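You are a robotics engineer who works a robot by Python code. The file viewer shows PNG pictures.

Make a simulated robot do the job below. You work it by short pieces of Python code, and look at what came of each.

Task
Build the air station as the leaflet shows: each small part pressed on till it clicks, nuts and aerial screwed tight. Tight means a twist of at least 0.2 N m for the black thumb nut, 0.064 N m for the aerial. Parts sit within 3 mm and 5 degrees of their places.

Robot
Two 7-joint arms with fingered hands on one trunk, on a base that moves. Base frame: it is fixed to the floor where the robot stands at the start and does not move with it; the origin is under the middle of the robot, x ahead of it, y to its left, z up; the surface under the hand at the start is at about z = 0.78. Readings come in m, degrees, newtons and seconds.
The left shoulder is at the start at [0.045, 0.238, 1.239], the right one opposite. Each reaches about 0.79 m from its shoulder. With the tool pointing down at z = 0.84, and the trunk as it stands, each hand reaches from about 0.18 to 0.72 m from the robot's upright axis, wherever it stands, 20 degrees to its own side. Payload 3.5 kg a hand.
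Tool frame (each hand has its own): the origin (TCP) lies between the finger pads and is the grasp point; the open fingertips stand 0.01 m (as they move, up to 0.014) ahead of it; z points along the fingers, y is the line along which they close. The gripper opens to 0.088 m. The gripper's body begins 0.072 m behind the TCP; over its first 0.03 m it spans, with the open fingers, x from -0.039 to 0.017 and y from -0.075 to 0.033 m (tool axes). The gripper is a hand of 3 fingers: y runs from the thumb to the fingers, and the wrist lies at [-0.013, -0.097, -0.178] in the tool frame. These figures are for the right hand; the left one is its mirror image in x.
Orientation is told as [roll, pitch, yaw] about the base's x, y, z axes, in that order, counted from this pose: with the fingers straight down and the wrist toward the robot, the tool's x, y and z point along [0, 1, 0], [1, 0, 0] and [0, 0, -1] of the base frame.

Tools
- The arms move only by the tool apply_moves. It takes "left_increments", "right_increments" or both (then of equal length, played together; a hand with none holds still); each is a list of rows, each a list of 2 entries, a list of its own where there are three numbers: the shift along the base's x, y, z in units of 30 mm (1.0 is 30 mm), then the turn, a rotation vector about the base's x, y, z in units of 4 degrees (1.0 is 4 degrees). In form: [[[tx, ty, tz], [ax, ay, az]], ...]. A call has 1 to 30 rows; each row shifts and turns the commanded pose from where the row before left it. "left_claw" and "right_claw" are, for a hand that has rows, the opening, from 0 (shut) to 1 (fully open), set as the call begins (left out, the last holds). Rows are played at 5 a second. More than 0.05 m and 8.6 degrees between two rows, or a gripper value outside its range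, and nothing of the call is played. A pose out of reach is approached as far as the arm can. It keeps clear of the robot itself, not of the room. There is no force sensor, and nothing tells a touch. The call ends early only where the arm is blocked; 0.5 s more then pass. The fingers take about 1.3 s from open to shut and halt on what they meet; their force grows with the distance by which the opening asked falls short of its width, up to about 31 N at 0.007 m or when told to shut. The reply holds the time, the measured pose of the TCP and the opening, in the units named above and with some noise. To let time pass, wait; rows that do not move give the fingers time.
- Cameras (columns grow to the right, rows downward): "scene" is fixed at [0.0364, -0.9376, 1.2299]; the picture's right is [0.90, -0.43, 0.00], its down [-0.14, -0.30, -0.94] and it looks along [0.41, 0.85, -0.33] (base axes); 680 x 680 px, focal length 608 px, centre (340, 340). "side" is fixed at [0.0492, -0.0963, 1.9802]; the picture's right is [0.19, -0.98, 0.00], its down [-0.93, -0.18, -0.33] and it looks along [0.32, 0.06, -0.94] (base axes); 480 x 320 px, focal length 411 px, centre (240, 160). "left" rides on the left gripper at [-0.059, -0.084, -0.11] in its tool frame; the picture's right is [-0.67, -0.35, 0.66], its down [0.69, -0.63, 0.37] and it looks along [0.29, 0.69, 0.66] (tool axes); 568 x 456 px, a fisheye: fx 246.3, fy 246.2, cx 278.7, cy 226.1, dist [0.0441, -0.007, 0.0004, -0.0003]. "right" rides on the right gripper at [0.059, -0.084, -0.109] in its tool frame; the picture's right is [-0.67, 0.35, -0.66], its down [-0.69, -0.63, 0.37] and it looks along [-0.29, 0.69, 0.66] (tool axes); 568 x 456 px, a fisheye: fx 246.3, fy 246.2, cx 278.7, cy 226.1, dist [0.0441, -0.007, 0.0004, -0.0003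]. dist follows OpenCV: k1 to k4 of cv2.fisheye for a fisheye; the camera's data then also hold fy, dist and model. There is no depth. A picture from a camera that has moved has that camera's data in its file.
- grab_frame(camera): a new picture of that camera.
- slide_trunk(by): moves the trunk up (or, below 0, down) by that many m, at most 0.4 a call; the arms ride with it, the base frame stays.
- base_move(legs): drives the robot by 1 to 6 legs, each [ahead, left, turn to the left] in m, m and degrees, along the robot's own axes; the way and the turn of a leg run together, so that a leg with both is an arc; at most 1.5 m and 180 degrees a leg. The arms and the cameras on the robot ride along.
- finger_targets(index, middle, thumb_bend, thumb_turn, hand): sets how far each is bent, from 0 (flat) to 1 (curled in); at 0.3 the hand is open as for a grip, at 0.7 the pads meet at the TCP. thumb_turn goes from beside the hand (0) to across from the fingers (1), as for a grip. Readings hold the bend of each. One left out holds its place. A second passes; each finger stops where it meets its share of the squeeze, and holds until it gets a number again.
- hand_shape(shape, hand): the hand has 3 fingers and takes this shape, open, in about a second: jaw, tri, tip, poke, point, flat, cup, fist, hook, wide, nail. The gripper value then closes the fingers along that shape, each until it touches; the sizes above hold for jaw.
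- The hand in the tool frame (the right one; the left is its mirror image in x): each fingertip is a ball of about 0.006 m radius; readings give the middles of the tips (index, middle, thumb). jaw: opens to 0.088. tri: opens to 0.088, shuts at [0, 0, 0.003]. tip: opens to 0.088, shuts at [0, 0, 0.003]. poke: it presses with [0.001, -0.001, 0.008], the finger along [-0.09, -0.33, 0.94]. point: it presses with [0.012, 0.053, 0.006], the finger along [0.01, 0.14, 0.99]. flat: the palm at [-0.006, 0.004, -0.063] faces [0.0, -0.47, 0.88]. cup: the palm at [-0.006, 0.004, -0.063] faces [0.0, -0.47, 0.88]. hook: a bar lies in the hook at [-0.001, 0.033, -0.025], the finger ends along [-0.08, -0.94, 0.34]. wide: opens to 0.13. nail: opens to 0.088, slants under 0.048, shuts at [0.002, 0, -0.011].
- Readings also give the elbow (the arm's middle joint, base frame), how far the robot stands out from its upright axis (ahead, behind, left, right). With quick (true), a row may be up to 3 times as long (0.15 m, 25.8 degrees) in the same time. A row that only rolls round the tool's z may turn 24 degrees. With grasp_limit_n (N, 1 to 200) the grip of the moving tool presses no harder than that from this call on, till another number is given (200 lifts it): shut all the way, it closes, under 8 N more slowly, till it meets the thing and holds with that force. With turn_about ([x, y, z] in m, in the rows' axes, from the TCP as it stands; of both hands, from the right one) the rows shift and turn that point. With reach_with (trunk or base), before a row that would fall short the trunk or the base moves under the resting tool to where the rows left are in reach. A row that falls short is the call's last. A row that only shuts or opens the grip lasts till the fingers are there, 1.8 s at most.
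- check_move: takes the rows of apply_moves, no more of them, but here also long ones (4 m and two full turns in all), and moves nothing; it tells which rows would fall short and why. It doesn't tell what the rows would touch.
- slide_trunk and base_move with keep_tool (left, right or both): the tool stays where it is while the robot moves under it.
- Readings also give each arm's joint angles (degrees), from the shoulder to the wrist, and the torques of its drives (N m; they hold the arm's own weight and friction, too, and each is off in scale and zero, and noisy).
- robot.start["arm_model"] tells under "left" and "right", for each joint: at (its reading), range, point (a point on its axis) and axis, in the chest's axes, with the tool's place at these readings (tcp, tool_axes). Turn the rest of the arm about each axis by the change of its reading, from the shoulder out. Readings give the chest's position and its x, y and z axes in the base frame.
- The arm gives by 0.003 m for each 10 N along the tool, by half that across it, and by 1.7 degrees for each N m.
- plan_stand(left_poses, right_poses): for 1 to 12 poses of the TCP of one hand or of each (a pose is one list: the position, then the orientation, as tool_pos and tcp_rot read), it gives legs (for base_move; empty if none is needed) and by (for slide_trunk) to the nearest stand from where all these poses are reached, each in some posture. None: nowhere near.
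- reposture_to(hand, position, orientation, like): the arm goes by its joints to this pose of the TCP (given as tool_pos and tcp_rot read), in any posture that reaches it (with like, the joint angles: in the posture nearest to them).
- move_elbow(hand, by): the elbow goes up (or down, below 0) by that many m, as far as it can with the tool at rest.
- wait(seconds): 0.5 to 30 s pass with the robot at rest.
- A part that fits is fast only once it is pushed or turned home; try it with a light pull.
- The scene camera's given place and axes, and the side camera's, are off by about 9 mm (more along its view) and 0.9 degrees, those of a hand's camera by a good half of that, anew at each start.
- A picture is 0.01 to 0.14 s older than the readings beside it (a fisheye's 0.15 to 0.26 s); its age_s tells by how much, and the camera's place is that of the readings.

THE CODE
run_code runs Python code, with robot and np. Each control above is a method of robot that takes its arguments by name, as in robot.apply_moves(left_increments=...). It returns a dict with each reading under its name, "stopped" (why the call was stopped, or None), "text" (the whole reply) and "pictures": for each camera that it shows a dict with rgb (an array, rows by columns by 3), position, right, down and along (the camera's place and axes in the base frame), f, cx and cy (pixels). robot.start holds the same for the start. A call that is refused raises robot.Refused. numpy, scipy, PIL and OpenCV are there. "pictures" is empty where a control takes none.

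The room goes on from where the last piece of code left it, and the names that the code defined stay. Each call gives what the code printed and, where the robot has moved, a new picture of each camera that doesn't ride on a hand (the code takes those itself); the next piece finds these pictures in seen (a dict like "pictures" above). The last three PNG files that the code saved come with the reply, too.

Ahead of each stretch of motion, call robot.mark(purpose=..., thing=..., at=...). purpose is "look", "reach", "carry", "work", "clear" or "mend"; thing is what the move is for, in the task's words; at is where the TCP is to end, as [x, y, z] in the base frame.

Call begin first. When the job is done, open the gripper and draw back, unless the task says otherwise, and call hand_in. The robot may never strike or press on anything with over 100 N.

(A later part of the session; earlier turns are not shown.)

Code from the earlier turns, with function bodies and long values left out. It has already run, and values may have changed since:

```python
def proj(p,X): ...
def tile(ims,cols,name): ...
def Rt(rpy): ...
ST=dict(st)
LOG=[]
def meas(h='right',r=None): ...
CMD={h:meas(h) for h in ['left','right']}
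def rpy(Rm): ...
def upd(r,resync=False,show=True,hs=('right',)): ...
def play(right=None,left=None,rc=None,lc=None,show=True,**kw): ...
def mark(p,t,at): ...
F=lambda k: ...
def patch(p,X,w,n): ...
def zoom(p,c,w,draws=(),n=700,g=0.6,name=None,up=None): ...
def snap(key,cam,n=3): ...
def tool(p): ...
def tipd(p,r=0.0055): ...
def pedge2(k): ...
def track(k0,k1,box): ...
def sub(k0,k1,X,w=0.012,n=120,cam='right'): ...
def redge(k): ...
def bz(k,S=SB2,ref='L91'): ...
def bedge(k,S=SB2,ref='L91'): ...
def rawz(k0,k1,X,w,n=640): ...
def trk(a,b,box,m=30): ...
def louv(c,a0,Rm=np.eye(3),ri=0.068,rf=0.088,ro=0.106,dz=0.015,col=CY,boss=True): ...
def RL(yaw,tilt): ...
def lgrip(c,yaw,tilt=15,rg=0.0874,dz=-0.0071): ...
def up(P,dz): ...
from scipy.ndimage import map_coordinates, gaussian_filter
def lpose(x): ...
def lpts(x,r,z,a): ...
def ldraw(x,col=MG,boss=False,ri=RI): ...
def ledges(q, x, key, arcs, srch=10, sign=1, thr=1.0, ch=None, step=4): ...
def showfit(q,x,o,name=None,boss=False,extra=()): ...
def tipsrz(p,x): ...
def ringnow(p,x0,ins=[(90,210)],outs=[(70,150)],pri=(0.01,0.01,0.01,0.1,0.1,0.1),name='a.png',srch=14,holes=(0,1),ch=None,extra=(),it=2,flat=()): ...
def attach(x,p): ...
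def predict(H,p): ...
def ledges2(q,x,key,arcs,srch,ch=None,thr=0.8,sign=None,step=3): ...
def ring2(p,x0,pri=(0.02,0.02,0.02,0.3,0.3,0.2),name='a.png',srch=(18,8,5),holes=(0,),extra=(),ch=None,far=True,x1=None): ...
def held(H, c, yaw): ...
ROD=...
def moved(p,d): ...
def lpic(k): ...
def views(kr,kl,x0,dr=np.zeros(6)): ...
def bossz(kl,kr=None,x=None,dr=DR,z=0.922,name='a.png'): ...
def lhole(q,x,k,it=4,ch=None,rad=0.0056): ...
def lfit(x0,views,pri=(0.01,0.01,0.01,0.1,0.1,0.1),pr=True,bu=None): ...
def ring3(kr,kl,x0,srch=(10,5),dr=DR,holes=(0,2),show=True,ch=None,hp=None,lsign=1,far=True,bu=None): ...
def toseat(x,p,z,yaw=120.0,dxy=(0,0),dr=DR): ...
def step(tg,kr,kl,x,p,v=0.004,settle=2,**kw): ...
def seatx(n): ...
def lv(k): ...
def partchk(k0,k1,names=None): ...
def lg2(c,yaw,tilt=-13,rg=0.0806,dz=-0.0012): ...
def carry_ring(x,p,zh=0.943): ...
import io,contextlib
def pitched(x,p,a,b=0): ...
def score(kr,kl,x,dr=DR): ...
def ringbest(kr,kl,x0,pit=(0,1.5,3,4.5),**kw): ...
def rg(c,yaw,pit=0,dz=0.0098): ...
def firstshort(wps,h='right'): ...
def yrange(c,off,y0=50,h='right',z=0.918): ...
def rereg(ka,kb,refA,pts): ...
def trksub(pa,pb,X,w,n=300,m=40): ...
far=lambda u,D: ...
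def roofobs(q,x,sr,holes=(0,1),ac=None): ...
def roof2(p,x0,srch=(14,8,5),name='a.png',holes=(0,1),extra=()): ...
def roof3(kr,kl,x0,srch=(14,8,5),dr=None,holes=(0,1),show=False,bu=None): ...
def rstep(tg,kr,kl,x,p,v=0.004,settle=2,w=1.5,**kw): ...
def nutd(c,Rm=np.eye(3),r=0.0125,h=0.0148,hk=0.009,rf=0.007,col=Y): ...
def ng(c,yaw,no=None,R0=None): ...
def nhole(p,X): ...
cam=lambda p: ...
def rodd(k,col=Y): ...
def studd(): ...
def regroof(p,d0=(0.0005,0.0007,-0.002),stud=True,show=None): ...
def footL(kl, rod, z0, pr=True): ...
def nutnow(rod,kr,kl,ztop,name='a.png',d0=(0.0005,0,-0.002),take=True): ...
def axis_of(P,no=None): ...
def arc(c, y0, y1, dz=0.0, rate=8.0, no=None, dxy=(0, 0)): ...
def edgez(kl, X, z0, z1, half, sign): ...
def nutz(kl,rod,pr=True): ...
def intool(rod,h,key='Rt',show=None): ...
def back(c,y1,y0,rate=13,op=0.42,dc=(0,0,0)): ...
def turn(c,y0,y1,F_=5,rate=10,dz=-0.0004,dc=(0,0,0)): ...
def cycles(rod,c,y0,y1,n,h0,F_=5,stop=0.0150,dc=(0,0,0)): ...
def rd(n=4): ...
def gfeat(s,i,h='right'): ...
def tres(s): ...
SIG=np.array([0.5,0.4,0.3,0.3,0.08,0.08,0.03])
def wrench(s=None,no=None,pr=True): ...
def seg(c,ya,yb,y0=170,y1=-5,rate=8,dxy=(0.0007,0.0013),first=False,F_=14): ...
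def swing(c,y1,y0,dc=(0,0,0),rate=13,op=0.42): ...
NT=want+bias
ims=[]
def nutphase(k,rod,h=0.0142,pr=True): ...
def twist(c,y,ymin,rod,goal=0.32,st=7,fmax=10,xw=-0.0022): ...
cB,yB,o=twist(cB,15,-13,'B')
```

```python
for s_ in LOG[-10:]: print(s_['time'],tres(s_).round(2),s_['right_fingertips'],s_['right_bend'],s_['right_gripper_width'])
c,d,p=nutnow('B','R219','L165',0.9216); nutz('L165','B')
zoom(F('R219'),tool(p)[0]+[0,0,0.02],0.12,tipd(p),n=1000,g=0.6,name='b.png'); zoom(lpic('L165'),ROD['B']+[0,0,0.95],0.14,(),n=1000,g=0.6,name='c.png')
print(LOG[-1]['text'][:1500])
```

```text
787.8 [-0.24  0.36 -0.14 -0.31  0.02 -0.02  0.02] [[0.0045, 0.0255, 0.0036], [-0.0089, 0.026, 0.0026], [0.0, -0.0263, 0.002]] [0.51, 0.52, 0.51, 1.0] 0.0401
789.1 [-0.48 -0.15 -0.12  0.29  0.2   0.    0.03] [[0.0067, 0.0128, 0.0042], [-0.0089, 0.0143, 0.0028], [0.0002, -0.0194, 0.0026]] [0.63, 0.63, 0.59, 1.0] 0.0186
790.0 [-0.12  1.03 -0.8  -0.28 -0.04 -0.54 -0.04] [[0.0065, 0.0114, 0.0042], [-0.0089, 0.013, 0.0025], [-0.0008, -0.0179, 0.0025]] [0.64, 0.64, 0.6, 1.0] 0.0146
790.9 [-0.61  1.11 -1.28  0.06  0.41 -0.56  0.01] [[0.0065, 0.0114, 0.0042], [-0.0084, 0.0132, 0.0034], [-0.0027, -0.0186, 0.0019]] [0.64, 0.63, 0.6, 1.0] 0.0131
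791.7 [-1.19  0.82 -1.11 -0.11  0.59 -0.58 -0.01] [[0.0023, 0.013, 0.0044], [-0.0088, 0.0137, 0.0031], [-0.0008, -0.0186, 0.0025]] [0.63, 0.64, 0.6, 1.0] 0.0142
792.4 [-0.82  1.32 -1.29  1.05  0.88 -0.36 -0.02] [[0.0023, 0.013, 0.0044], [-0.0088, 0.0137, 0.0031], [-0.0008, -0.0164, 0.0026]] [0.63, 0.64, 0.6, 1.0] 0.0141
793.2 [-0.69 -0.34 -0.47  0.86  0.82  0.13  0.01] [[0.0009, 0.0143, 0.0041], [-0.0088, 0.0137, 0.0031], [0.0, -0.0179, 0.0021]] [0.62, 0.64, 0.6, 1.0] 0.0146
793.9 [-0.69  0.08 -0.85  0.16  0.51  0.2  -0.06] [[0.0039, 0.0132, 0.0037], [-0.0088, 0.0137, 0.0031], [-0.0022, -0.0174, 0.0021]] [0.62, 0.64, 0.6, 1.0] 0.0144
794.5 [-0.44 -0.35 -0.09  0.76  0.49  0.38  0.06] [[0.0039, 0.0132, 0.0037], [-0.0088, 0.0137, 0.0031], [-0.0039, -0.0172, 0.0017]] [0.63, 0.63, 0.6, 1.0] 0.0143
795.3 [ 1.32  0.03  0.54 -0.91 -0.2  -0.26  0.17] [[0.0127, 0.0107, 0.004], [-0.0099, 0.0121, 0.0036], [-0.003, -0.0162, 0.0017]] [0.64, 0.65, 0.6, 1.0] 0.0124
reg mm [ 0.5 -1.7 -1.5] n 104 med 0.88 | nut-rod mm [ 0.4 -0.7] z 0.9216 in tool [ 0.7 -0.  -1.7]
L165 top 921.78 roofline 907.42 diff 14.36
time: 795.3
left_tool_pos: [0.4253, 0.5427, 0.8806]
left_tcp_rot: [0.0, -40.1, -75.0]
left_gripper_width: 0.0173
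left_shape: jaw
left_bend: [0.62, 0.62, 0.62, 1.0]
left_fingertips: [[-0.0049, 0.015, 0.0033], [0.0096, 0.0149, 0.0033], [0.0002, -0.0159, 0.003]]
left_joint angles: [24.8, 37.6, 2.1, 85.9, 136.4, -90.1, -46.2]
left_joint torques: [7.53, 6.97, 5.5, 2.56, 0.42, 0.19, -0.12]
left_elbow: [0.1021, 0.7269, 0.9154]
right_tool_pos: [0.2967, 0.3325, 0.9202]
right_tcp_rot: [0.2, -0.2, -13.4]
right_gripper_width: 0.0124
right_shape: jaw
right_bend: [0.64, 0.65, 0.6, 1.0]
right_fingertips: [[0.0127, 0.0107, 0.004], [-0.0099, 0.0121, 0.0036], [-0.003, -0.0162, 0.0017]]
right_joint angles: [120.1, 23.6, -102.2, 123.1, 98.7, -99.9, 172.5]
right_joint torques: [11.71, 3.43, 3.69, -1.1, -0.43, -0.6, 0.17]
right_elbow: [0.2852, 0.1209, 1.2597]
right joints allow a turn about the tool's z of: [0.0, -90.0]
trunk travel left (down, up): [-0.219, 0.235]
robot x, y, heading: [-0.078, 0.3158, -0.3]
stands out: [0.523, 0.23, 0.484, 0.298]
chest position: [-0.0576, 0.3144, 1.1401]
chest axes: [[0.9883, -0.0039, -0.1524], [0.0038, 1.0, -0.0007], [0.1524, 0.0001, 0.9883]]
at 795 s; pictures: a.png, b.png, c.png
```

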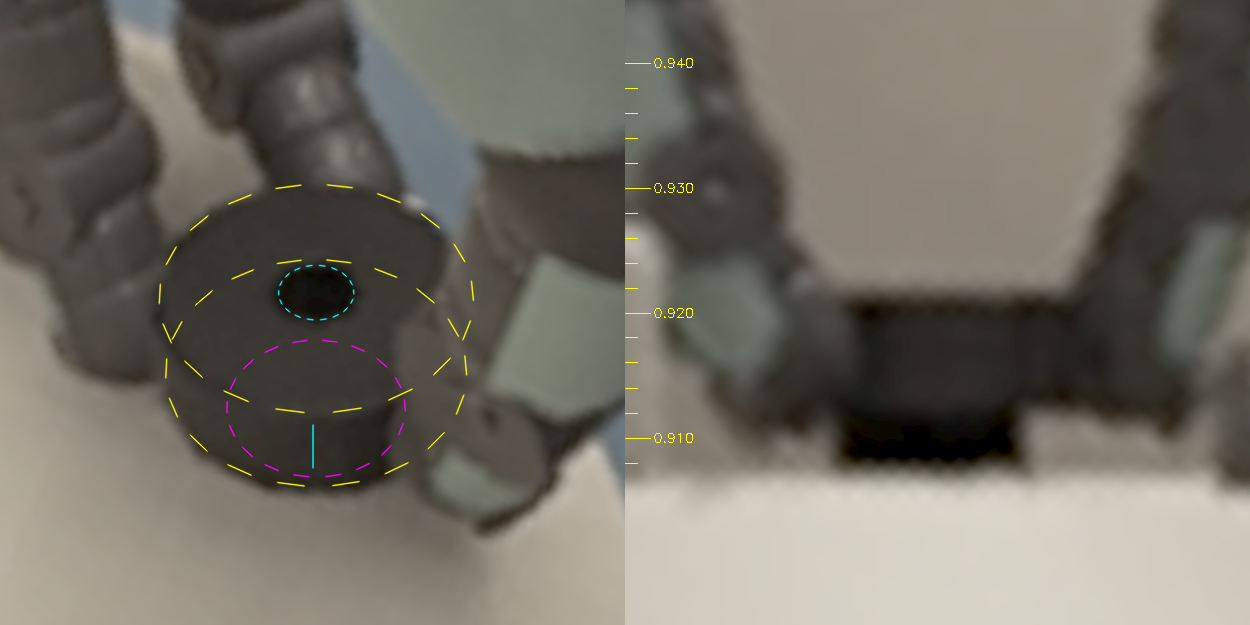

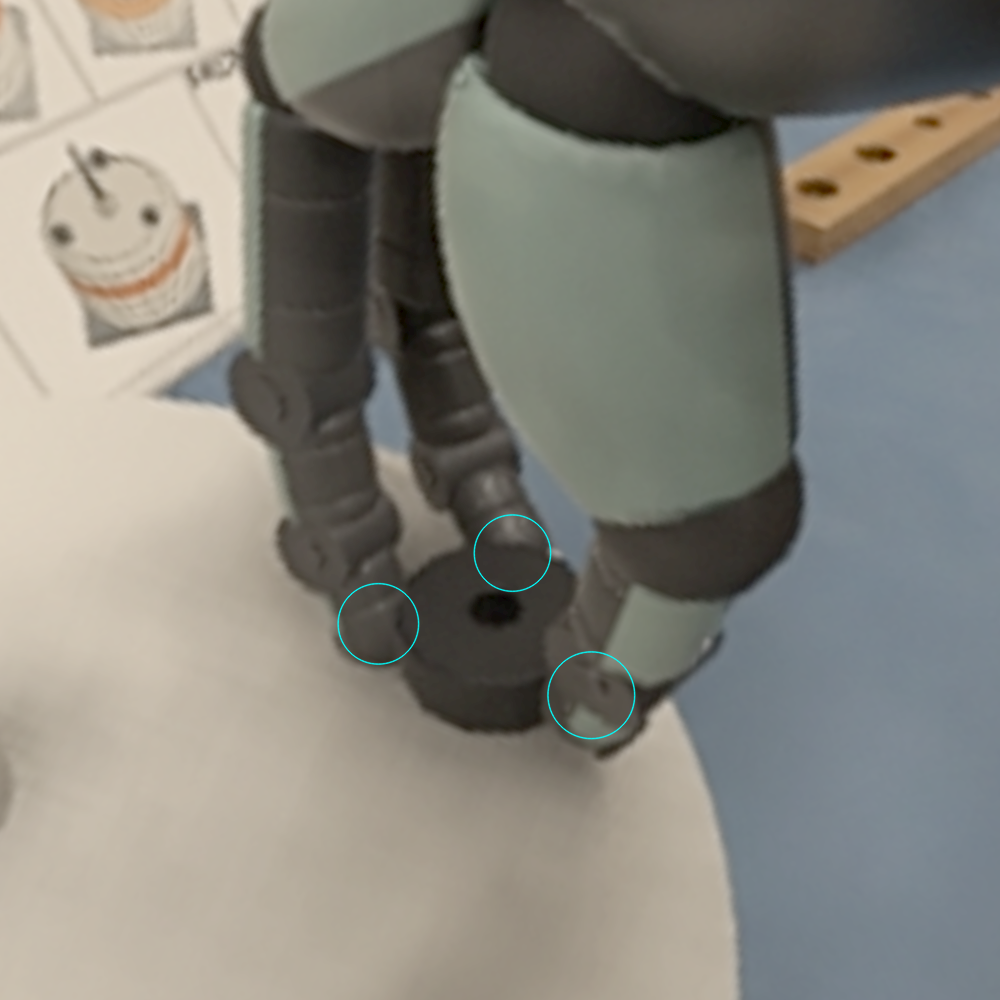

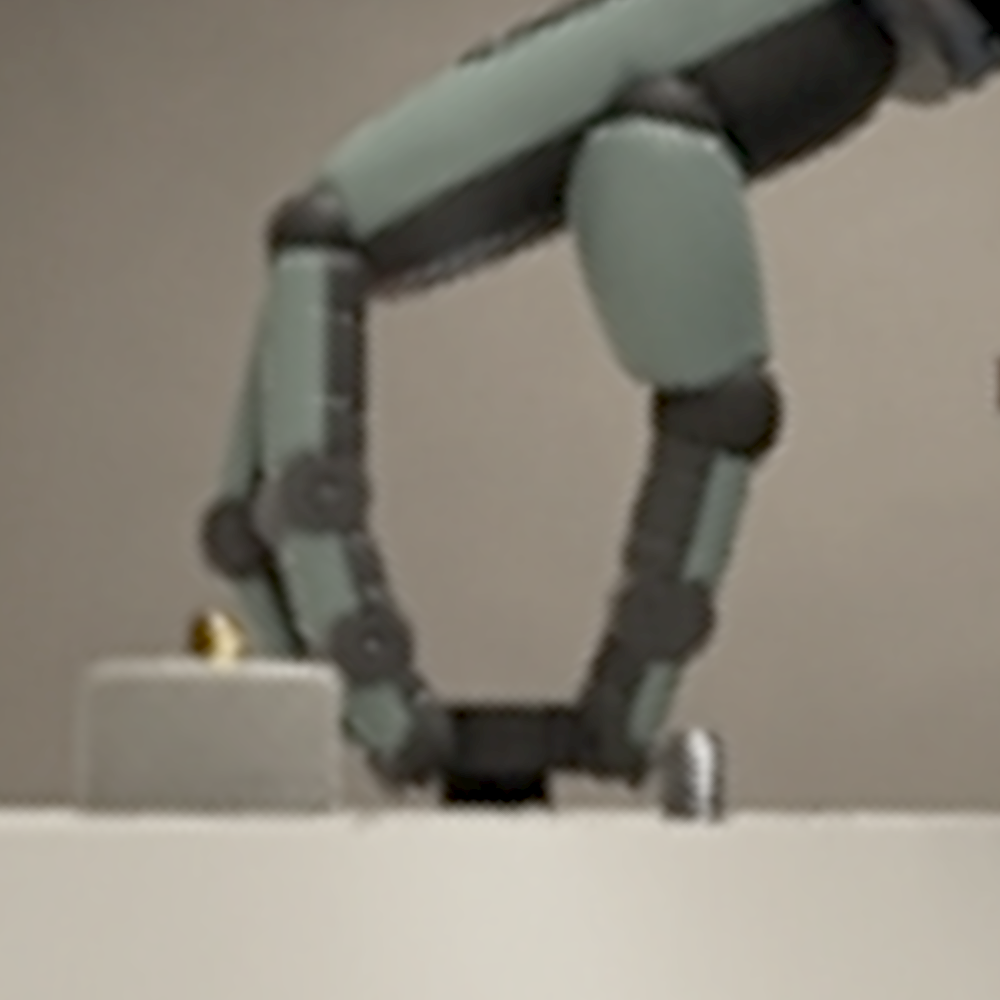

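```python
import inspect
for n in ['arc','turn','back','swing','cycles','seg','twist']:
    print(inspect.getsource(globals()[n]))
print({k:v for k,v in ST.items() if k not in ('text',)})
snap('R220','right'); snap('L166','left')
p=F('R220')
tile([zoom(p,ROD['B']+[0,0,0.92],0.07,(),n=625,g=0.6)['im'],zoom(lpic('L166'),ROD['B']+[0,0,0.92],0.09,(),n=625,g=0.6)['rgb']],2,'a.png')
```

```text
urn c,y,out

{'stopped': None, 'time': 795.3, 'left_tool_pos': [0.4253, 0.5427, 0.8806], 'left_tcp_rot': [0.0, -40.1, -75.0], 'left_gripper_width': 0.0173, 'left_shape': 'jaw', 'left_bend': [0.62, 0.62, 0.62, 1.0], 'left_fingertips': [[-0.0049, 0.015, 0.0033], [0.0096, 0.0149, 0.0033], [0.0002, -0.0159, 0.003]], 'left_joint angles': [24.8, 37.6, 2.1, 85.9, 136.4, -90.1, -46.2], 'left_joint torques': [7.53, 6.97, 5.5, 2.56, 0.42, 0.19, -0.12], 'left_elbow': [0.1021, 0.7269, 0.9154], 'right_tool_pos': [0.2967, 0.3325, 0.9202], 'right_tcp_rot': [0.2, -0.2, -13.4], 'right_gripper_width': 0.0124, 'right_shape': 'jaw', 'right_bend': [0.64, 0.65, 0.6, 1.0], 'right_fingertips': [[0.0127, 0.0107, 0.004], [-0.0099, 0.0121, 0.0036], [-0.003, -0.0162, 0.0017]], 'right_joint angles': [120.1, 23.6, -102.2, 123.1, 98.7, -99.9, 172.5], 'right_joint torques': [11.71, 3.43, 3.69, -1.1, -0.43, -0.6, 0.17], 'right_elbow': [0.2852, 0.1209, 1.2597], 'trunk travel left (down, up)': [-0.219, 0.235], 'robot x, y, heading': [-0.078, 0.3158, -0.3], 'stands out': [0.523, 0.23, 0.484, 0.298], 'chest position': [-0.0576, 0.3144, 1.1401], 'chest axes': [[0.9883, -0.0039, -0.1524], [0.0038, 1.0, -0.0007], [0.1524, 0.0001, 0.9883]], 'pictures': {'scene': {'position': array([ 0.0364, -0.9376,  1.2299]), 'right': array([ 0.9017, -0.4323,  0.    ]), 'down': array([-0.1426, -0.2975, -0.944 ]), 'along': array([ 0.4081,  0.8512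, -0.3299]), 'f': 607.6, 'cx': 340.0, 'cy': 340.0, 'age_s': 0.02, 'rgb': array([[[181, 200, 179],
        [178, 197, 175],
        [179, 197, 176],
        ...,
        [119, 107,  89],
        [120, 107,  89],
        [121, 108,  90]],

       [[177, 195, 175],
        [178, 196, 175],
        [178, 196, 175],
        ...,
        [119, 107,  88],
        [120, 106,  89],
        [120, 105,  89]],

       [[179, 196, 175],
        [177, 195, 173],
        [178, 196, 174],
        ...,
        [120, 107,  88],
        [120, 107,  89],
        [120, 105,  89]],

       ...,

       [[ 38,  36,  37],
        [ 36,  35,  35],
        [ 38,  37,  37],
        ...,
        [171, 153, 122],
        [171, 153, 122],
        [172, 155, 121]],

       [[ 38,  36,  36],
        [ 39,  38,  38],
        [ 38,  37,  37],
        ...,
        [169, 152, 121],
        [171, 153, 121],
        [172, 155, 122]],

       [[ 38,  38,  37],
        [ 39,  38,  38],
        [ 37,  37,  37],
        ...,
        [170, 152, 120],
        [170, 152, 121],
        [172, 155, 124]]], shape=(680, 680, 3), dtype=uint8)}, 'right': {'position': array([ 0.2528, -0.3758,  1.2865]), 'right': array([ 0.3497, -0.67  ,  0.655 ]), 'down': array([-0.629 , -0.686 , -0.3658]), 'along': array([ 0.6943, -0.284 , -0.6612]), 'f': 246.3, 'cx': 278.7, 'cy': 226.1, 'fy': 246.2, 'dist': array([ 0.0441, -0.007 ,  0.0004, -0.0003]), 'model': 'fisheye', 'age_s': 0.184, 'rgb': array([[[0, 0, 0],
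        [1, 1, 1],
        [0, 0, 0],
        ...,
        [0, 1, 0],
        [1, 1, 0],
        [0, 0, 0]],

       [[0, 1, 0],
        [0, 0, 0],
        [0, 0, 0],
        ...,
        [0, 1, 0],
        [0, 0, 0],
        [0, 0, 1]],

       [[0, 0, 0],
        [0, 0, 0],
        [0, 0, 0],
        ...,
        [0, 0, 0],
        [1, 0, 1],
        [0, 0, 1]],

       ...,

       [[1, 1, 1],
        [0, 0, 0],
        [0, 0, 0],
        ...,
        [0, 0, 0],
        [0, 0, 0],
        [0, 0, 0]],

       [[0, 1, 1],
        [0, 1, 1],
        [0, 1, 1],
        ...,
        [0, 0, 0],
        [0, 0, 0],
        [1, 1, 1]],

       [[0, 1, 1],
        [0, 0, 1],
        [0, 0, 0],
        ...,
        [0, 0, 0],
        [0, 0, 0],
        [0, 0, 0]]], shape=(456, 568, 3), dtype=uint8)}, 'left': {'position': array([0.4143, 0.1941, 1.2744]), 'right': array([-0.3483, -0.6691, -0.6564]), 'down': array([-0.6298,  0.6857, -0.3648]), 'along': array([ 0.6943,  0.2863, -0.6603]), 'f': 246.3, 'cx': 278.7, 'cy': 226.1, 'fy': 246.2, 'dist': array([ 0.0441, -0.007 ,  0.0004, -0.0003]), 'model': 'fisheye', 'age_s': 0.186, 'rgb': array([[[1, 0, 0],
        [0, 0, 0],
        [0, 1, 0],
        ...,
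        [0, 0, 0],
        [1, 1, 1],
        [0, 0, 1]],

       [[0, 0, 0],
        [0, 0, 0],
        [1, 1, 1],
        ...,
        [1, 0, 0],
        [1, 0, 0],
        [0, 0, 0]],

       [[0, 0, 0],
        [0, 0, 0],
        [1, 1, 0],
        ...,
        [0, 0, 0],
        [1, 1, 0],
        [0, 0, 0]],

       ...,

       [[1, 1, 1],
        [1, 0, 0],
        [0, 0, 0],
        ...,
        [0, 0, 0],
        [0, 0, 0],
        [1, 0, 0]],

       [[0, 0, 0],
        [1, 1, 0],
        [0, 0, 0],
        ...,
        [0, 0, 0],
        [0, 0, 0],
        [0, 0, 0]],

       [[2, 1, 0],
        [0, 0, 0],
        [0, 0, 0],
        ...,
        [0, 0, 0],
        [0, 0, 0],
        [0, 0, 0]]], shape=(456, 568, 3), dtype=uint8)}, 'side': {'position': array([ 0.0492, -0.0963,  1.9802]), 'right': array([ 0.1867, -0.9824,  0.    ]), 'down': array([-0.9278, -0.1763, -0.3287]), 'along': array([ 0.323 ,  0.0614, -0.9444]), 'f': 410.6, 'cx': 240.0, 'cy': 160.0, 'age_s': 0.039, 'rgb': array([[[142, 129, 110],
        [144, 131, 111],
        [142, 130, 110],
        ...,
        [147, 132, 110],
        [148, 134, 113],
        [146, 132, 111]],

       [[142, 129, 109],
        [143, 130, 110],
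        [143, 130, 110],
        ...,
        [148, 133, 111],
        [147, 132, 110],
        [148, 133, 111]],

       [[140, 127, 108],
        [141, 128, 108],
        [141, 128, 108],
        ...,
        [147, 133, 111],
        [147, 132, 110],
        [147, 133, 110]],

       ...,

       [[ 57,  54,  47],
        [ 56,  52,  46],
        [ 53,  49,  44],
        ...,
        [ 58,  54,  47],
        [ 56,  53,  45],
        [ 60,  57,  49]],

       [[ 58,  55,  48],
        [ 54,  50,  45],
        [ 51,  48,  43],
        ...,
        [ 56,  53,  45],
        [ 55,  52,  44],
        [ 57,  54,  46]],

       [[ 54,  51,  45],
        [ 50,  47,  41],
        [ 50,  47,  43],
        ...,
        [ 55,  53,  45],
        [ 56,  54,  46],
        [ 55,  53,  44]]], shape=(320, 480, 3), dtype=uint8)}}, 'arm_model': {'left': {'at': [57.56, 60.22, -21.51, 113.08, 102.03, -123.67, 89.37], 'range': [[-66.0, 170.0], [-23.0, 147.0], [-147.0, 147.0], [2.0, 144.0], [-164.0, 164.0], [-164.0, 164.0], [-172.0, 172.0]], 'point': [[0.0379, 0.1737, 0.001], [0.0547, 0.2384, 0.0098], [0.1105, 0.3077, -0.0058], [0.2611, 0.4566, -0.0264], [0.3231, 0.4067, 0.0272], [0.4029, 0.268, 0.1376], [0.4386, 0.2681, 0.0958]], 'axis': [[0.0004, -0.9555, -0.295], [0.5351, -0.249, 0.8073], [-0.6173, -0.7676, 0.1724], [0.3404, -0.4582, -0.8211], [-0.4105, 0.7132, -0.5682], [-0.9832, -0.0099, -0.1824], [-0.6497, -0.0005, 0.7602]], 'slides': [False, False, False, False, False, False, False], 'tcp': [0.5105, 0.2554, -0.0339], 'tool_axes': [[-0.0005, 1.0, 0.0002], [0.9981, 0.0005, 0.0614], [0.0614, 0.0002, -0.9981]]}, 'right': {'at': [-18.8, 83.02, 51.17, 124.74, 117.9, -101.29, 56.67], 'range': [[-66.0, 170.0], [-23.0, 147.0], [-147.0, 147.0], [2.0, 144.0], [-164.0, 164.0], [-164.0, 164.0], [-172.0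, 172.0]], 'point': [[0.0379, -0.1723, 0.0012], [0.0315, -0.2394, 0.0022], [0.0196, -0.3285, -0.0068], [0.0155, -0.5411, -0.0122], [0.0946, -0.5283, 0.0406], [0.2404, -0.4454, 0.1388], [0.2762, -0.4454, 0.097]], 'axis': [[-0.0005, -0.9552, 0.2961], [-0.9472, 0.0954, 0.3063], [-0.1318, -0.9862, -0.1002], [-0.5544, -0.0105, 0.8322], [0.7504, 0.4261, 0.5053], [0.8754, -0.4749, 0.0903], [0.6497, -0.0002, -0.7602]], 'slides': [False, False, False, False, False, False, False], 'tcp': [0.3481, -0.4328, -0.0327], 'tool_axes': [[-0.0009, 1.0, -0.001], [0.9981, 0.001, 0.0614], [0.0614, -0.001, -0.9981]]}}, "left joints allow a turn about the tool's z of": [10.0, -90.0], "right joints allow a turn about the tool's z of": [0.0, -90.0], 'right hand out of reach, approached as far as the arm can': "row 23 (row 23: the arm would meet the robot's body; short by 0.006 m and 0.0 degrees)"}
at 795 s; pictures: a.png
```

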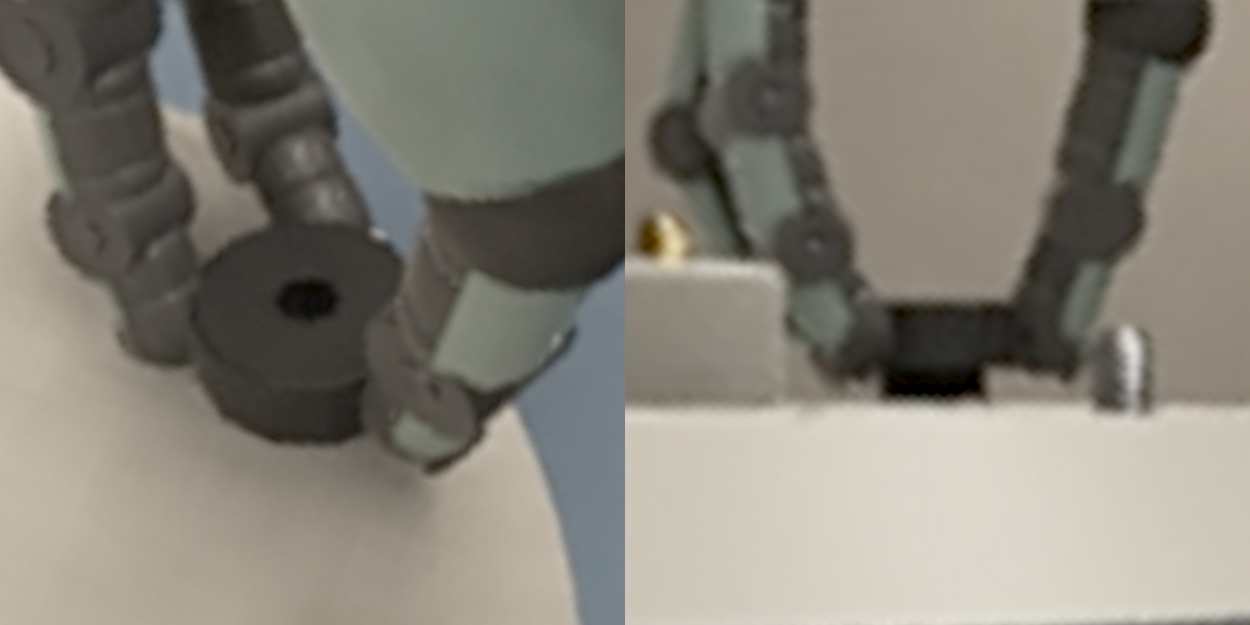

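```python
ST.pop('pictures',None); AM=ST.pop('arm_model',None)
print(SIG)
for s in LOG[-22:]:
    if 'right_joint torques' in s:
        w=wrench(s,pr=False); print('t%.1f yaw %.0f'%(s['time'],s['right_tcp_rot'][2]),'F',w[:3].round(1),'T',w[3:].round(2),'w',s['right_gripper_width'],s['right_bend'],(np.array(s['right_fingertips'])*1000).round(1).tolist(), tres(s)[4:].round(2))
```

```text
[0.5  0.4  0.3  0.3  0.08 0.08 0.03]
t758.3 yaw -5 F [ 0.4 -5.2  1.7] T [-0.07 -0.03 -0.04] w 0.017 [0.63, 0.62, 0.62, 1.0] [[5.7, 13.7, 3.9], [-9.1, 15.2, 3.4], [-0.4, -17.6, 2.8]] [ 0.55 -0.67 -0.14]
t761.9 yaw 170 F [ 0.   0.2 -0.4] T [-0.01 -0.   -0.04] w 0.0361 [0.53, 0.53, 0.53, 1.0] [[5.2, 23.8, 4.1], [-10.4, 24.2, 3.3], [0.3, -26.8, 1.4]] [-0.02  0.06  0.03]
t764.9 yaw 124 F [2.1 0.3 0.9] T [-0.   -0.03 -0.1 ] w 0.0157 [0.63, 0.62, 0.59, 1.0] [[5.8, 11.9, 3.7], [-8.8, 14.4, 3.5], [0.6, -16.4, 1.9]] [-0.27  0.2   0.01]
t766.8 yaw 79 F [ 1.2 -4.2  2.4] T [-0.04 -0.03 -0.07] w 0.0156 [0.63, 0.63, 0.59, 1.0] [[5.7, 12.0, 3.9], [-10.0, 13.7, 2.9], [0.6, -16.4, 1.9]] [-0.12 -0.61 -0.04]
t768.8 yaw 34 F [ 0.5 -2.5  2.4] T [-0.05  0.01 -0.06] w 0.0163 [0.64, 0.63, 0.6, 1.0] [[5.3, 12.1, 3.7], [-9.9, 14.0, 3.0], [1.8, -18.2, 1.6]] [ 0.06 -0.44 -0.04]
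t770.6 yaw -5 F [-1.7 -1.3  0.9] T [-0.03  0.   -0.05] w 0.0166 [0.64, 0.63, 0.59, 1.0] [[5.3, 12.1, 3.7], [-9.9, 14.0, 3.0], [-0.2, -17.4, 1.8]] [ 0.37  0.05 -0.03]
t774.2 yaw 169 F [-0.2 -0.5  0.4] T [-0.01 -0.02 -0.07] w 0.0377 [0.54, 0.53, 0.52, 1.0] [[4.5, 24.2, 2.4], [-10.4, 24.7, 3.2], [-0.8, -26.4, 1.4]] [0.01 0.01 0.08]
t776.7 yaw 125 F [ 3.9  1.2 -0.9] T [ 0.08  0.03 -0.07] w 0.0177 [0.65, 0.62, 0.6, 1.0] [[4.4, 12.1, 3.5], [-8.8, 14.5, 4.2], [0.3, -17.7, 2.1]] [-0.48  0.36 -0.1 ]
t778.5 yaw 80 F [ 4.5 -5.2  2. ] T [-0.15 -0.1  -0.14] w 0.017 [0.66, 0.62, 0.6, 1.0] [[5.7, 11.0, 2.3], [-8.8, 14.5, 4.2], [-0.9, -16.9, 1.4]] [-0.44 -1.36 -0.13]
t780.2 yaw 35 F [ 2.9 -6.1  1.9] T [-0.09 -0.1  -0.28] w 0.0177 [0.66, 0.62, 0.6, 1.0] [[5.1, 10.3, 2.4], [-8.1, 15.1, 3.5], [-2.0, -17.9, 1.8]] [ 0.12 -1.39 -0.04]
t782.0 yaw 15 F [ -4.5 -12.4   3.8] T [-0.06 -0.09 -0.07] w 0.0096 [0.71, 0.64, 0.67, 0.97] [[6.4, 5.5, 1.6], [-8.6, 11.7, 4.1], [9.3, -0.3, -2.5]] [ 1.62 -0.79 -0.34]
t786.1 yaw 14 F [ 0.3  0.9 -1.2] T [-0.03 -0.01  0.01] w 0.0408 [0.51, 0.52, 0.5, 1.0] [[4.5, 25.5, 3.6], [-8.9, 26.0, 2.6], [0.0, -26.3, 2.0]] [ 0.    0.04 -0.01]
t787.8 yaw 34 F [ 0.6 -0.1 -0.5] T [ 0.01  0.03 -0.02] w 0.0401 [0.51, 0.52, 0.51, 1.0] [[4.5, 25.5, 3.6], [-8.9, 26.0, 2.6], [0.0, -26.3, 2.0]] [ 0.02 -0.02  0.02]
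t789.1 yaw 34 F [-0.8 -0.7 -0. ] T [-0.02 -0.01 -0.07] w 0.0186 [0.63, 0.63, 0.59, 1.0] [[6.7, 12.8, 4.2], [-8.9, 14.3, 2.8], [0.2, -19.4, 2.6]] [0.2  0.   0.03]
t790.0 yaw 30 F [ 1.5 -2.5  0.1] T [ 0.02 -0.06 -0.05] w 0.0146 [0.64, 0.64, 0.6, 1.0] [[6.5, 11.4, 4.2], [-8.9, 13.0, 2.5], [-0.8, -17.9, 2.5]] [-0.04 -0.54 -0.04]
t790.9 yaw 25 F [ 0.3 -4.4  0.2] T [-0.   -0.05 -0.19] w 0.0131 [0.64, 0.63, 0.6, 1.0] [[6.5, 11.4, 4.2], [-8.4, 13.2, 3.4], [-2.7, -18.6, 1.9]] [ 0.41 -0.56  0.01]
t791.7 yaw 20 F [ 0.2 -4.7  0.1] T [-0.05 -0.04 -0.21] w 0.0142 [0.63, 0.64, 0.6, 1.0] [[2.3, 13.0, 4.4], [-8.8, 13.7, 3.1], [-0.8, -18.6, 2.5]] [ 0.59 -0.58 -0.01]
t792.4 yaw 15 F [-2.2 -6.6  2.1] T [ 0.01 -0.02 -0.2 ] w 0.0141 [0.63, 0.64, 0.6, 1.0] [[2.3, 13.0, 4.4], [-8.8, 13.7, 3.1], [-0.8, -16.4, 2.6]] [ 0.88 -0.36 -0.02]
t793.2 yaw 8 F [-3.  -3.   0.8] T [-0.05  0.01 -0.18] w 0.0146 [0.62, 0.64, 0.6, 1.0] [[0.9, 14.3, 4.1], [-8.8, 13.7, 3.1], [0.0, -17.9, 2.1]] [0.82 0.13 0.01]
t793.9 yaw 1 F [-0.6 -1.5 -1.9] T [-0.02  0.06 -0.03] w 0.0144 [0.62, 0.64, 0.6, 1.0] [[3.9, 13.2, 3.7], [-8.8, 13.7, 3.1], [-2.2, -17.4, 2.1]] [ 0.51  0.2  -0.06]
t794.5 yaw -6 F [-2.5 -0.6 -0.1] T [ 0.01  0.02 -0.14] w 0.0143 [0.63, 0.63, 0.6, 1.0] [[3.9, 13.2, 3.7], [-8.8, 13.7, 3.1], [-3.9, -17.2, 1.7]] [0.49 0.38 0.06]
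t795.3 yaw -13 F [0.8 0.7 2.5] T [-0.06 -0.02 -0.19] w 0.0124 [0.64, 0.65, 0.6, 1.0] [[12.7, 10.7, 4.0], [-9.9, 12.1, 3.6], [-3.0, -16.2, 1.7]] [-0.2  -0.26  0.17]
at 795 s; pictures: none, as the robot has not moved
```

```python
pm,Rm=meas('right'); CMD['right']=(pm,Rt((0,0,-13.4)))
v,ph=nutphase('R220','B')
NT=np.array([-0.003,-0.0006,-0.002])
cB=CMD['right'][0]+CMD['right'][1]@np.array([v[0]+0.0011,v[1],-0.002]); print(cB)
mark('work','thumb nut 1 on its rod',ng(cB,80,NT)[0])
c0=axis_of(CMD['right'])
s=[CMD['right']]+arc(c0,-13.4,80,0.0,rate=13,dxy=(cB-c0)[:2])
play(right=s+[s[-1]],rc=0.42,grasp_limit_n=200); w=wrench()
snap('R221','right'); v,ph=nutphase('R221','B')
print(ST['right_bend'],ST['right_fingertips'])
tile([zoom(F('R221'),ROD['B']+[0,0,0.92],0.07,(),n=625,g=0.6)['im']],1,'a.png')
```

```text
    in tool [ 0.7 -0.1 -1.7] phase 29.8 amp 0.10
[0.2971 0.3343 0.9222]
t798.8 right [0.2954 0.3351 0.9199] [ 0.1  0.  79.9] err mm [ 1.2 -0.3 -0.3] w 0.0376 q [109, 47, -104, 122, 81, -30, 36] el [0.27, -0.01, 1.24]
t798.8 yaw 80 hand on thing: F [-0.3 -0.9  1.3] T [-0.02 -0.08 -0.17] +-0.07
    in tool [-2.5 -1.6 -1.6] phase 0.5 amp 0.08
[0.53, 0.53, 0.52, 1.0] [[0.0052, 0.025, 0.0033], [-0.011, 0.0244, 0.0037], [0.0, -0.0252, 0.0023]]
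at 799 s; pictures: scene, side, a.png
```

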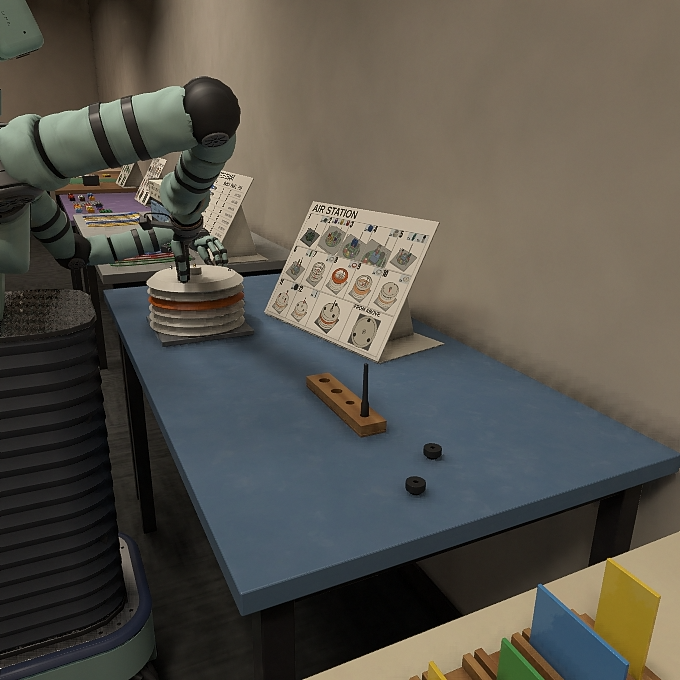

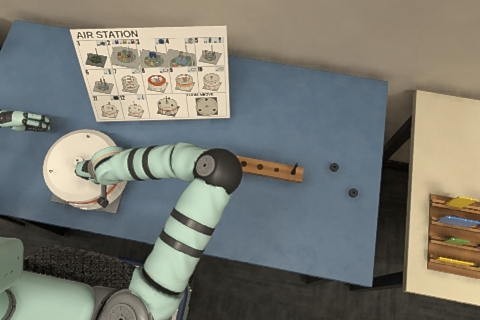

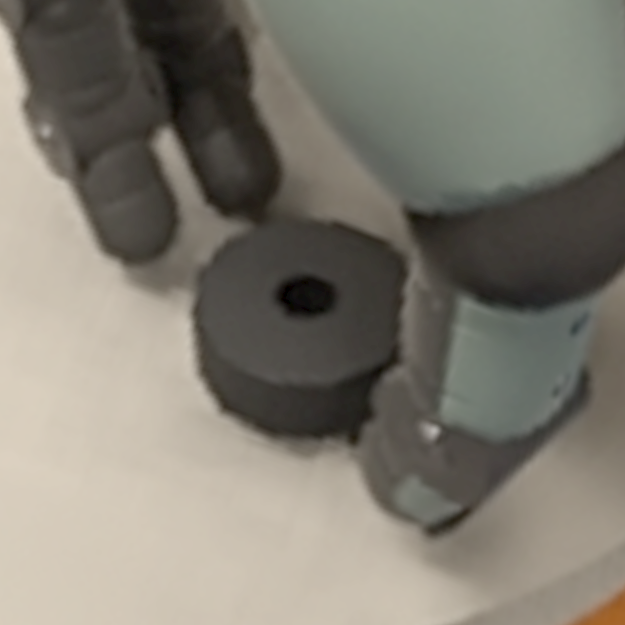

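```python
def rest(n=4,pr=True):
    S=[]
    for i in range(n):
        upd(robot.wait(seconds=0.5),show=False); S.append(LOG[-1])
    T=np.array([tres(s) for s in S])
    if pr: print(T.round(2))
    return S
print(tres(ST).round(2))
S0=rest(4)
for s in S0: wrench(s)
```

```text
[ 0.13  0.43  0.3   0.29 -0.07 -0.09  0.11]
[[ 0.03  0.09  0.48 -0.1   0.04 -0.05  0.04]
 [ 0.32  0.16 -0.13 -0.14  0.02  0.02  0.02]
 [ 0.13 -0.06  0.08 -0.07  0.04 -0.02 -0.01]
 [ 0.2   0.05  0.21 -0.13  0.02  0.01 -0.02]]
t799.3 yaw 80 hand on thing: F [-0.  -0.4  1.1] T [-0.04 -0.01 -0.06] +-0.07
t799.8 yaw 80 hand on thing: F [ 0.1 -0.2  0.2] T [ 0.01  0.01 -0.02] +-0.07
t800.3 yaw 80 hand on thing: F [-0.  -0.2  0.3] T [-0.02  0.01  0.02] +-0.07
t800.9 yaw 80 hand on thing: F [ 0.1 -0.2  0.6] T [-0.01  0.01  0.03] +-0.07
at 801 s; pictures: scene, side
```

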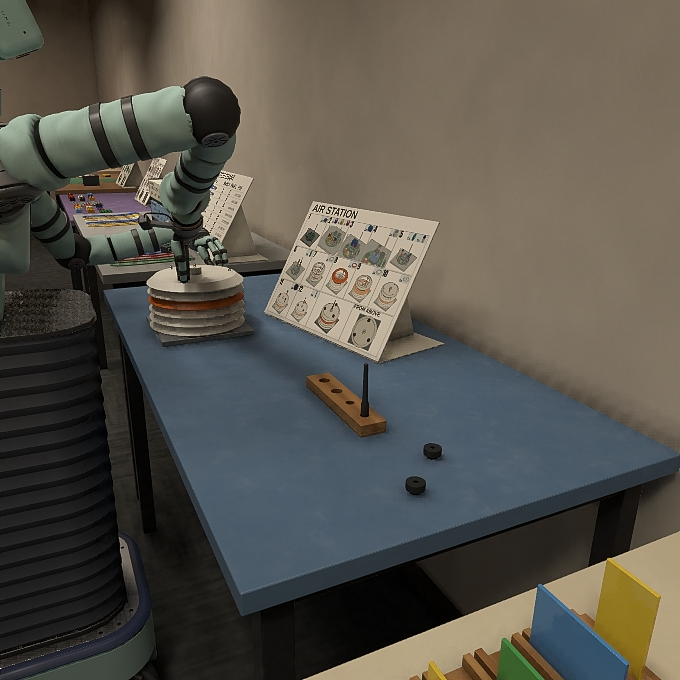

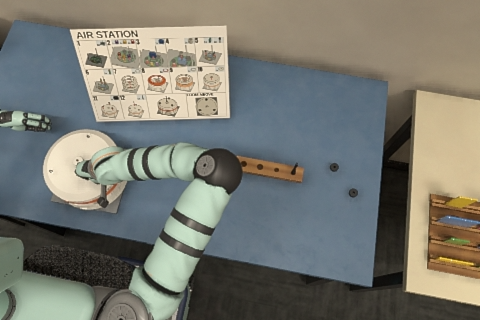

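```python
def avgw(S,no=None,pr=True):
    Wm=np.array([wrench(s,no=no,pr=False) for s in S]); m=Wm.mean(0); Rm=Rt(S[-1]['right_tcp_rot'])
    if pr: print('t%.1f yaw %.0f n=%d'%(S[-1]['time'],S[-1]['right_tcp_rot'][2],len(S)),'F tool',(Rm.T@m[:3]).round(1),'Tz %.3f'%m[5],Wm[:,5].round(2),'tips',(np.array(S[-1]['right_fingertips'])*1000).round(1).tolist(),S[-1]['right_bend'])
    return m
NC=np.array([-0.003,-0.0006,0.003])
Rm=CMD['right'][1]; cB=axis_of(CMD['right'])+Rm@np.array([0.0012,-0.0007,0])
play(right=[ng(cB,80,NT)]*2,grasp_limit_n=20,show=False)
r=robot.finger_targets(middle=0.75,thumb_bend=0.75,hand='right'); upd(r,show=False); S=[LOG[-1]]+rest(2,False); avgw(S,NC)
snap('R222','right'); v,ph=nutphase('R222','B')
tile([zoom(F('R222'),ROD['B']+[0,0,0.92],0.07,(),n=625,g=0.6)['im']],1,'a.png')
```

```text
t803.5 yaw 80 n=3 F tool [0.7 5.6 1.1] Tz 0.087 [0.13 0.01 0.12] tips [[5.2, 25.0, 3.3], [-11.4, 14.5, 1.5], [0.6, -14.6, 3.1]] [0.53, 0.63, 0.68, 1.0]
    in tool [-3.2  1.4 -1.7] phase 29.9 amp 0.19
at 804 s; pictures: scene, side, a.png
```

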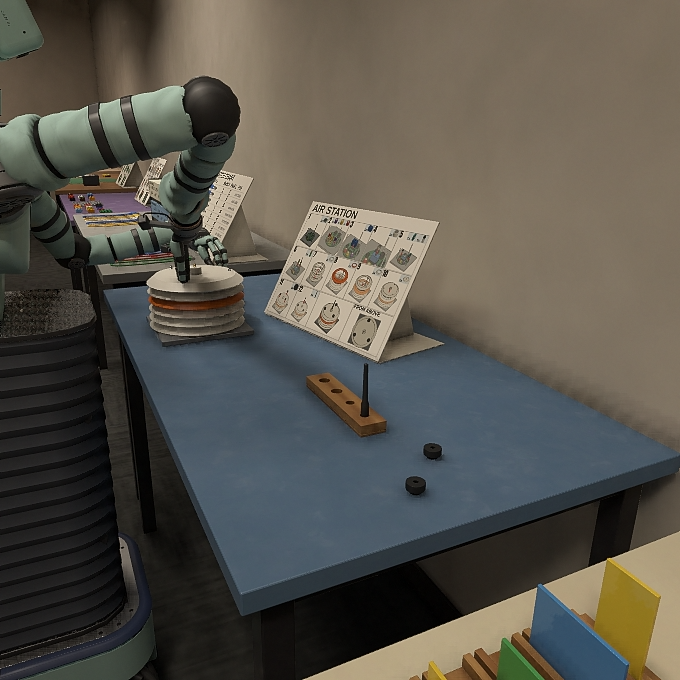

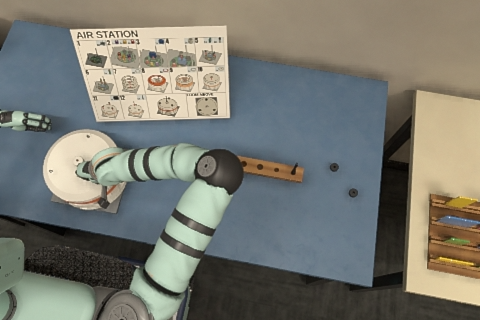

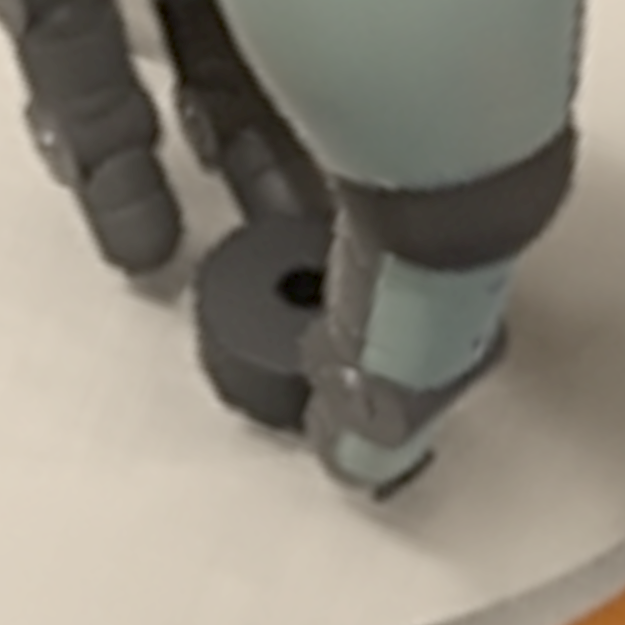

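```python
def step(c,y,dy,dt=(0,0),rod='B',n=2,key='Rt'):
    c2=c+CMD['right'][1]@np.r_[dt,0]
    play(right=[ng((c+c2)/2,y-dy*0.6,NT),ng(c2,y-dy,NT)],show=False); S=[LOG[-1]]+rest(n,False) if n else [LOG[-1]]; m=avgw(S,NC); snap(key,'right'); v,ph=nutphase(key,rod); return c2,y-dy,m,v,ph
yB=80
cB,yB,m,v,ph=step(cB,yB,8,(0,-0.001),n=1)
cB,yB,m,v,ph=step(cB,yB,8,(0,0),n=1,key='R223')
tile([zoom(F('Rt'),ROD['B']+[0,0,0.92],0.07,(),n=625,g=0.6)['im'],zoom(F('R223'),ROD['B']+[0,0,0.92],0.07,(),n=625,g=0.6)['im']],2,'a.png')
```

```text
t804.7 yaw 72 n=2 F tool [0.4 3.9 0.7] Tz -0.009 [-0.01 -0.01] tips [[5.2, 25.0, 3.3], [-10.4, 14.5, 1.8], [-2.0, -14.2, 4.4]] [0.53, 0.62, 0.68, 1.0]
    in tool [-3.7  1.6 -1.6] phase 28.9 amp 0.14
t806.0 yaw 64 n=2 F tool [0.7 4.7 1.2] Tz -0.007 [-0.01  0.  ] tips [[5.2, 25.0, 3.3], [-10.4, 14.5, 1.8], [-4.2, -14.8, 3.2]] [0.53, 0.63, 0.68, 1.0]
    in tool [-3.8  1.4 -1.5] phase 2.7 amp 0.10
at 806 s; pictures: scene, side, a.png
```

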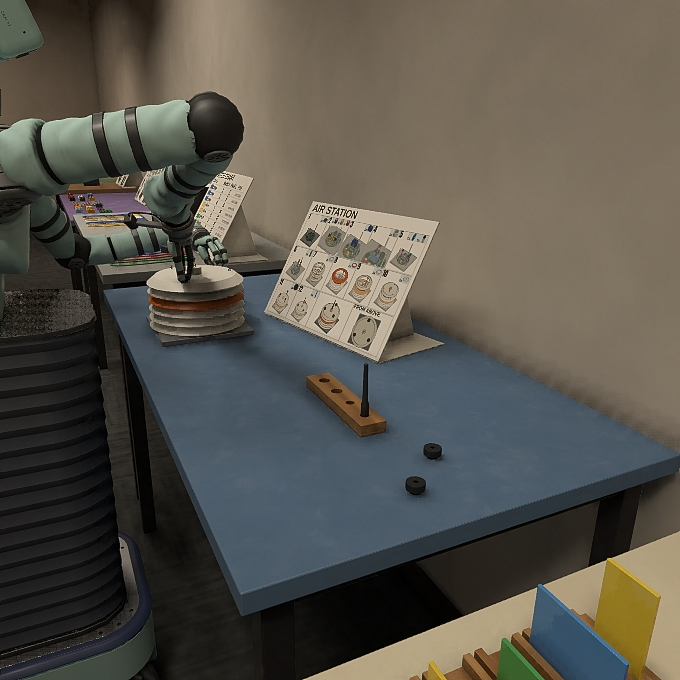

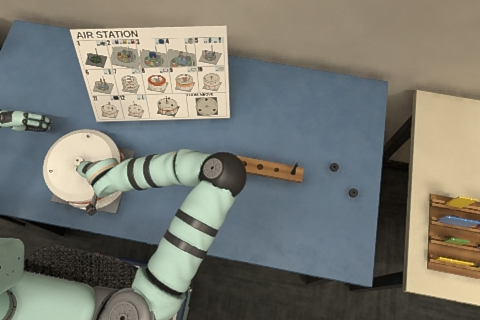

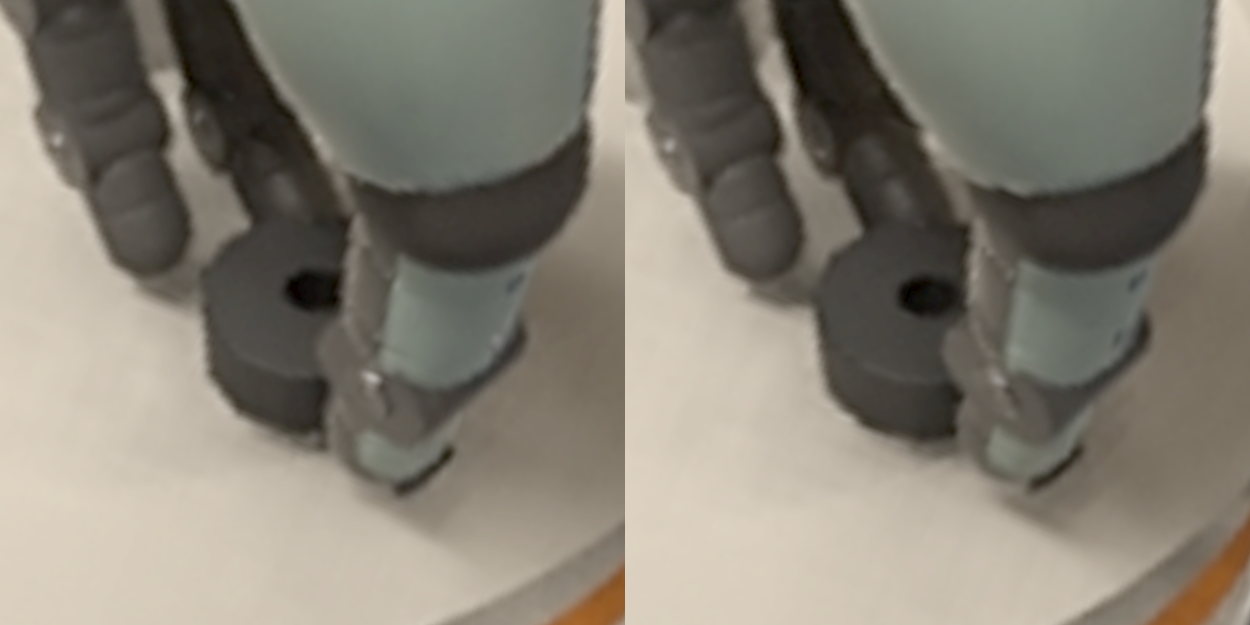

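```python
for s in LOG[-8:]:
    print('%.1f'%s['time'],tres(s).round(2),wrench(s,NC,pr=False).round(2))
r=robot.finger_targets(thumb_bend=0.56,hand='right'); upd(r,show=False); S=[LOG[-1]]+rest(2,False); avgw(S,NC)
for s in S: print('%.1f'%s['time'],tres(s).round(2),wrench(s,NC,pr=False).round(2))
snap('R224','right'); v,ph=nutphase('R224','B')
print((meas('right')[0]-CMD['right'][0])*1000)
```

```text
801.4 [-0.4   0.48  0.09  0.   -0.02 -0.03  0.02] [ 0.09 -0.56  0.48  0.02 -0.   -0.03]
802.5 [ 0.57 -1.01  0.69 -0.06  0.03  0.9   0.01] [-0.2   4.95 -0.84  0.08  0.08  0.13]
803.0 [ 0.31 -0.99  0.81 -0.44 -0.11  0.9   0.07] [ 0.81  6.27 -1.89  0.08  0.05  0.01]
803.5 [ 0.53 -0.86  0.98 -0.3  -0.07  0.93 -0.  ] [ 0.42  5.52 -0.73  0.09  0.08  0.12]
804.2 [ 0.05 -0.02  0.73 -0.46 -0.21  0.51  0.07] [ 1.    3.59 -0.41  0.08  0.04 -0.01]
804.7 [ 0.42 -0.47  0.56 -0.26 -0.2   0.56  0.08] [ 0.69  4.11 -0.91  0.06  0.02 -0.01]
805.5 [ 0.   -0.25  0.83 -0.53 -0.28  0.53  0.11] [ 1.14  4.39 -0.85  0.07  0.05 -0.01]
806.0 [ 0.07 -0.42  0.8  -1.07 -0.23  0.45  0.09] [ 1.78  4.63 -1.44  0.04  0.08  0.  ]
t807.8 yaw 64 n=3 F tool [ 0.1 -0.4 -0.4] Tz -0.016 [ 0.    0.   -0.05] tips [[5.2, 25.0, 3.3], [-9.7, 15.0, 3.3], [-5.3, -29.2, 2.7]] [0.53, 0.62, 0.54, 1.0]
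806.8 [-0.25  0.32 -0.01  0.19  0.04  0.04  0.01] [-0.37 -0.6   0.47  0.03  0.01  0.  ]
807.3 [ 0.23  0.46  0.26  0.16  0.04 -0.01 -0.  ] [-0.46 -1.27  1.76  0.01  0.01  0.  ]
807.8 [-0.22 -0.36 -0.06 -0.04 -0.    0.01  0.04] [ 0.13  0.87 -1.   -0.01 -0.02 -0.05]
    in tool [-4.  -0.7 -1.8] phase 1.2 amp 0.17
[1.039  0.0303 0.    ]
at 808 s; pictures: scene, side
```

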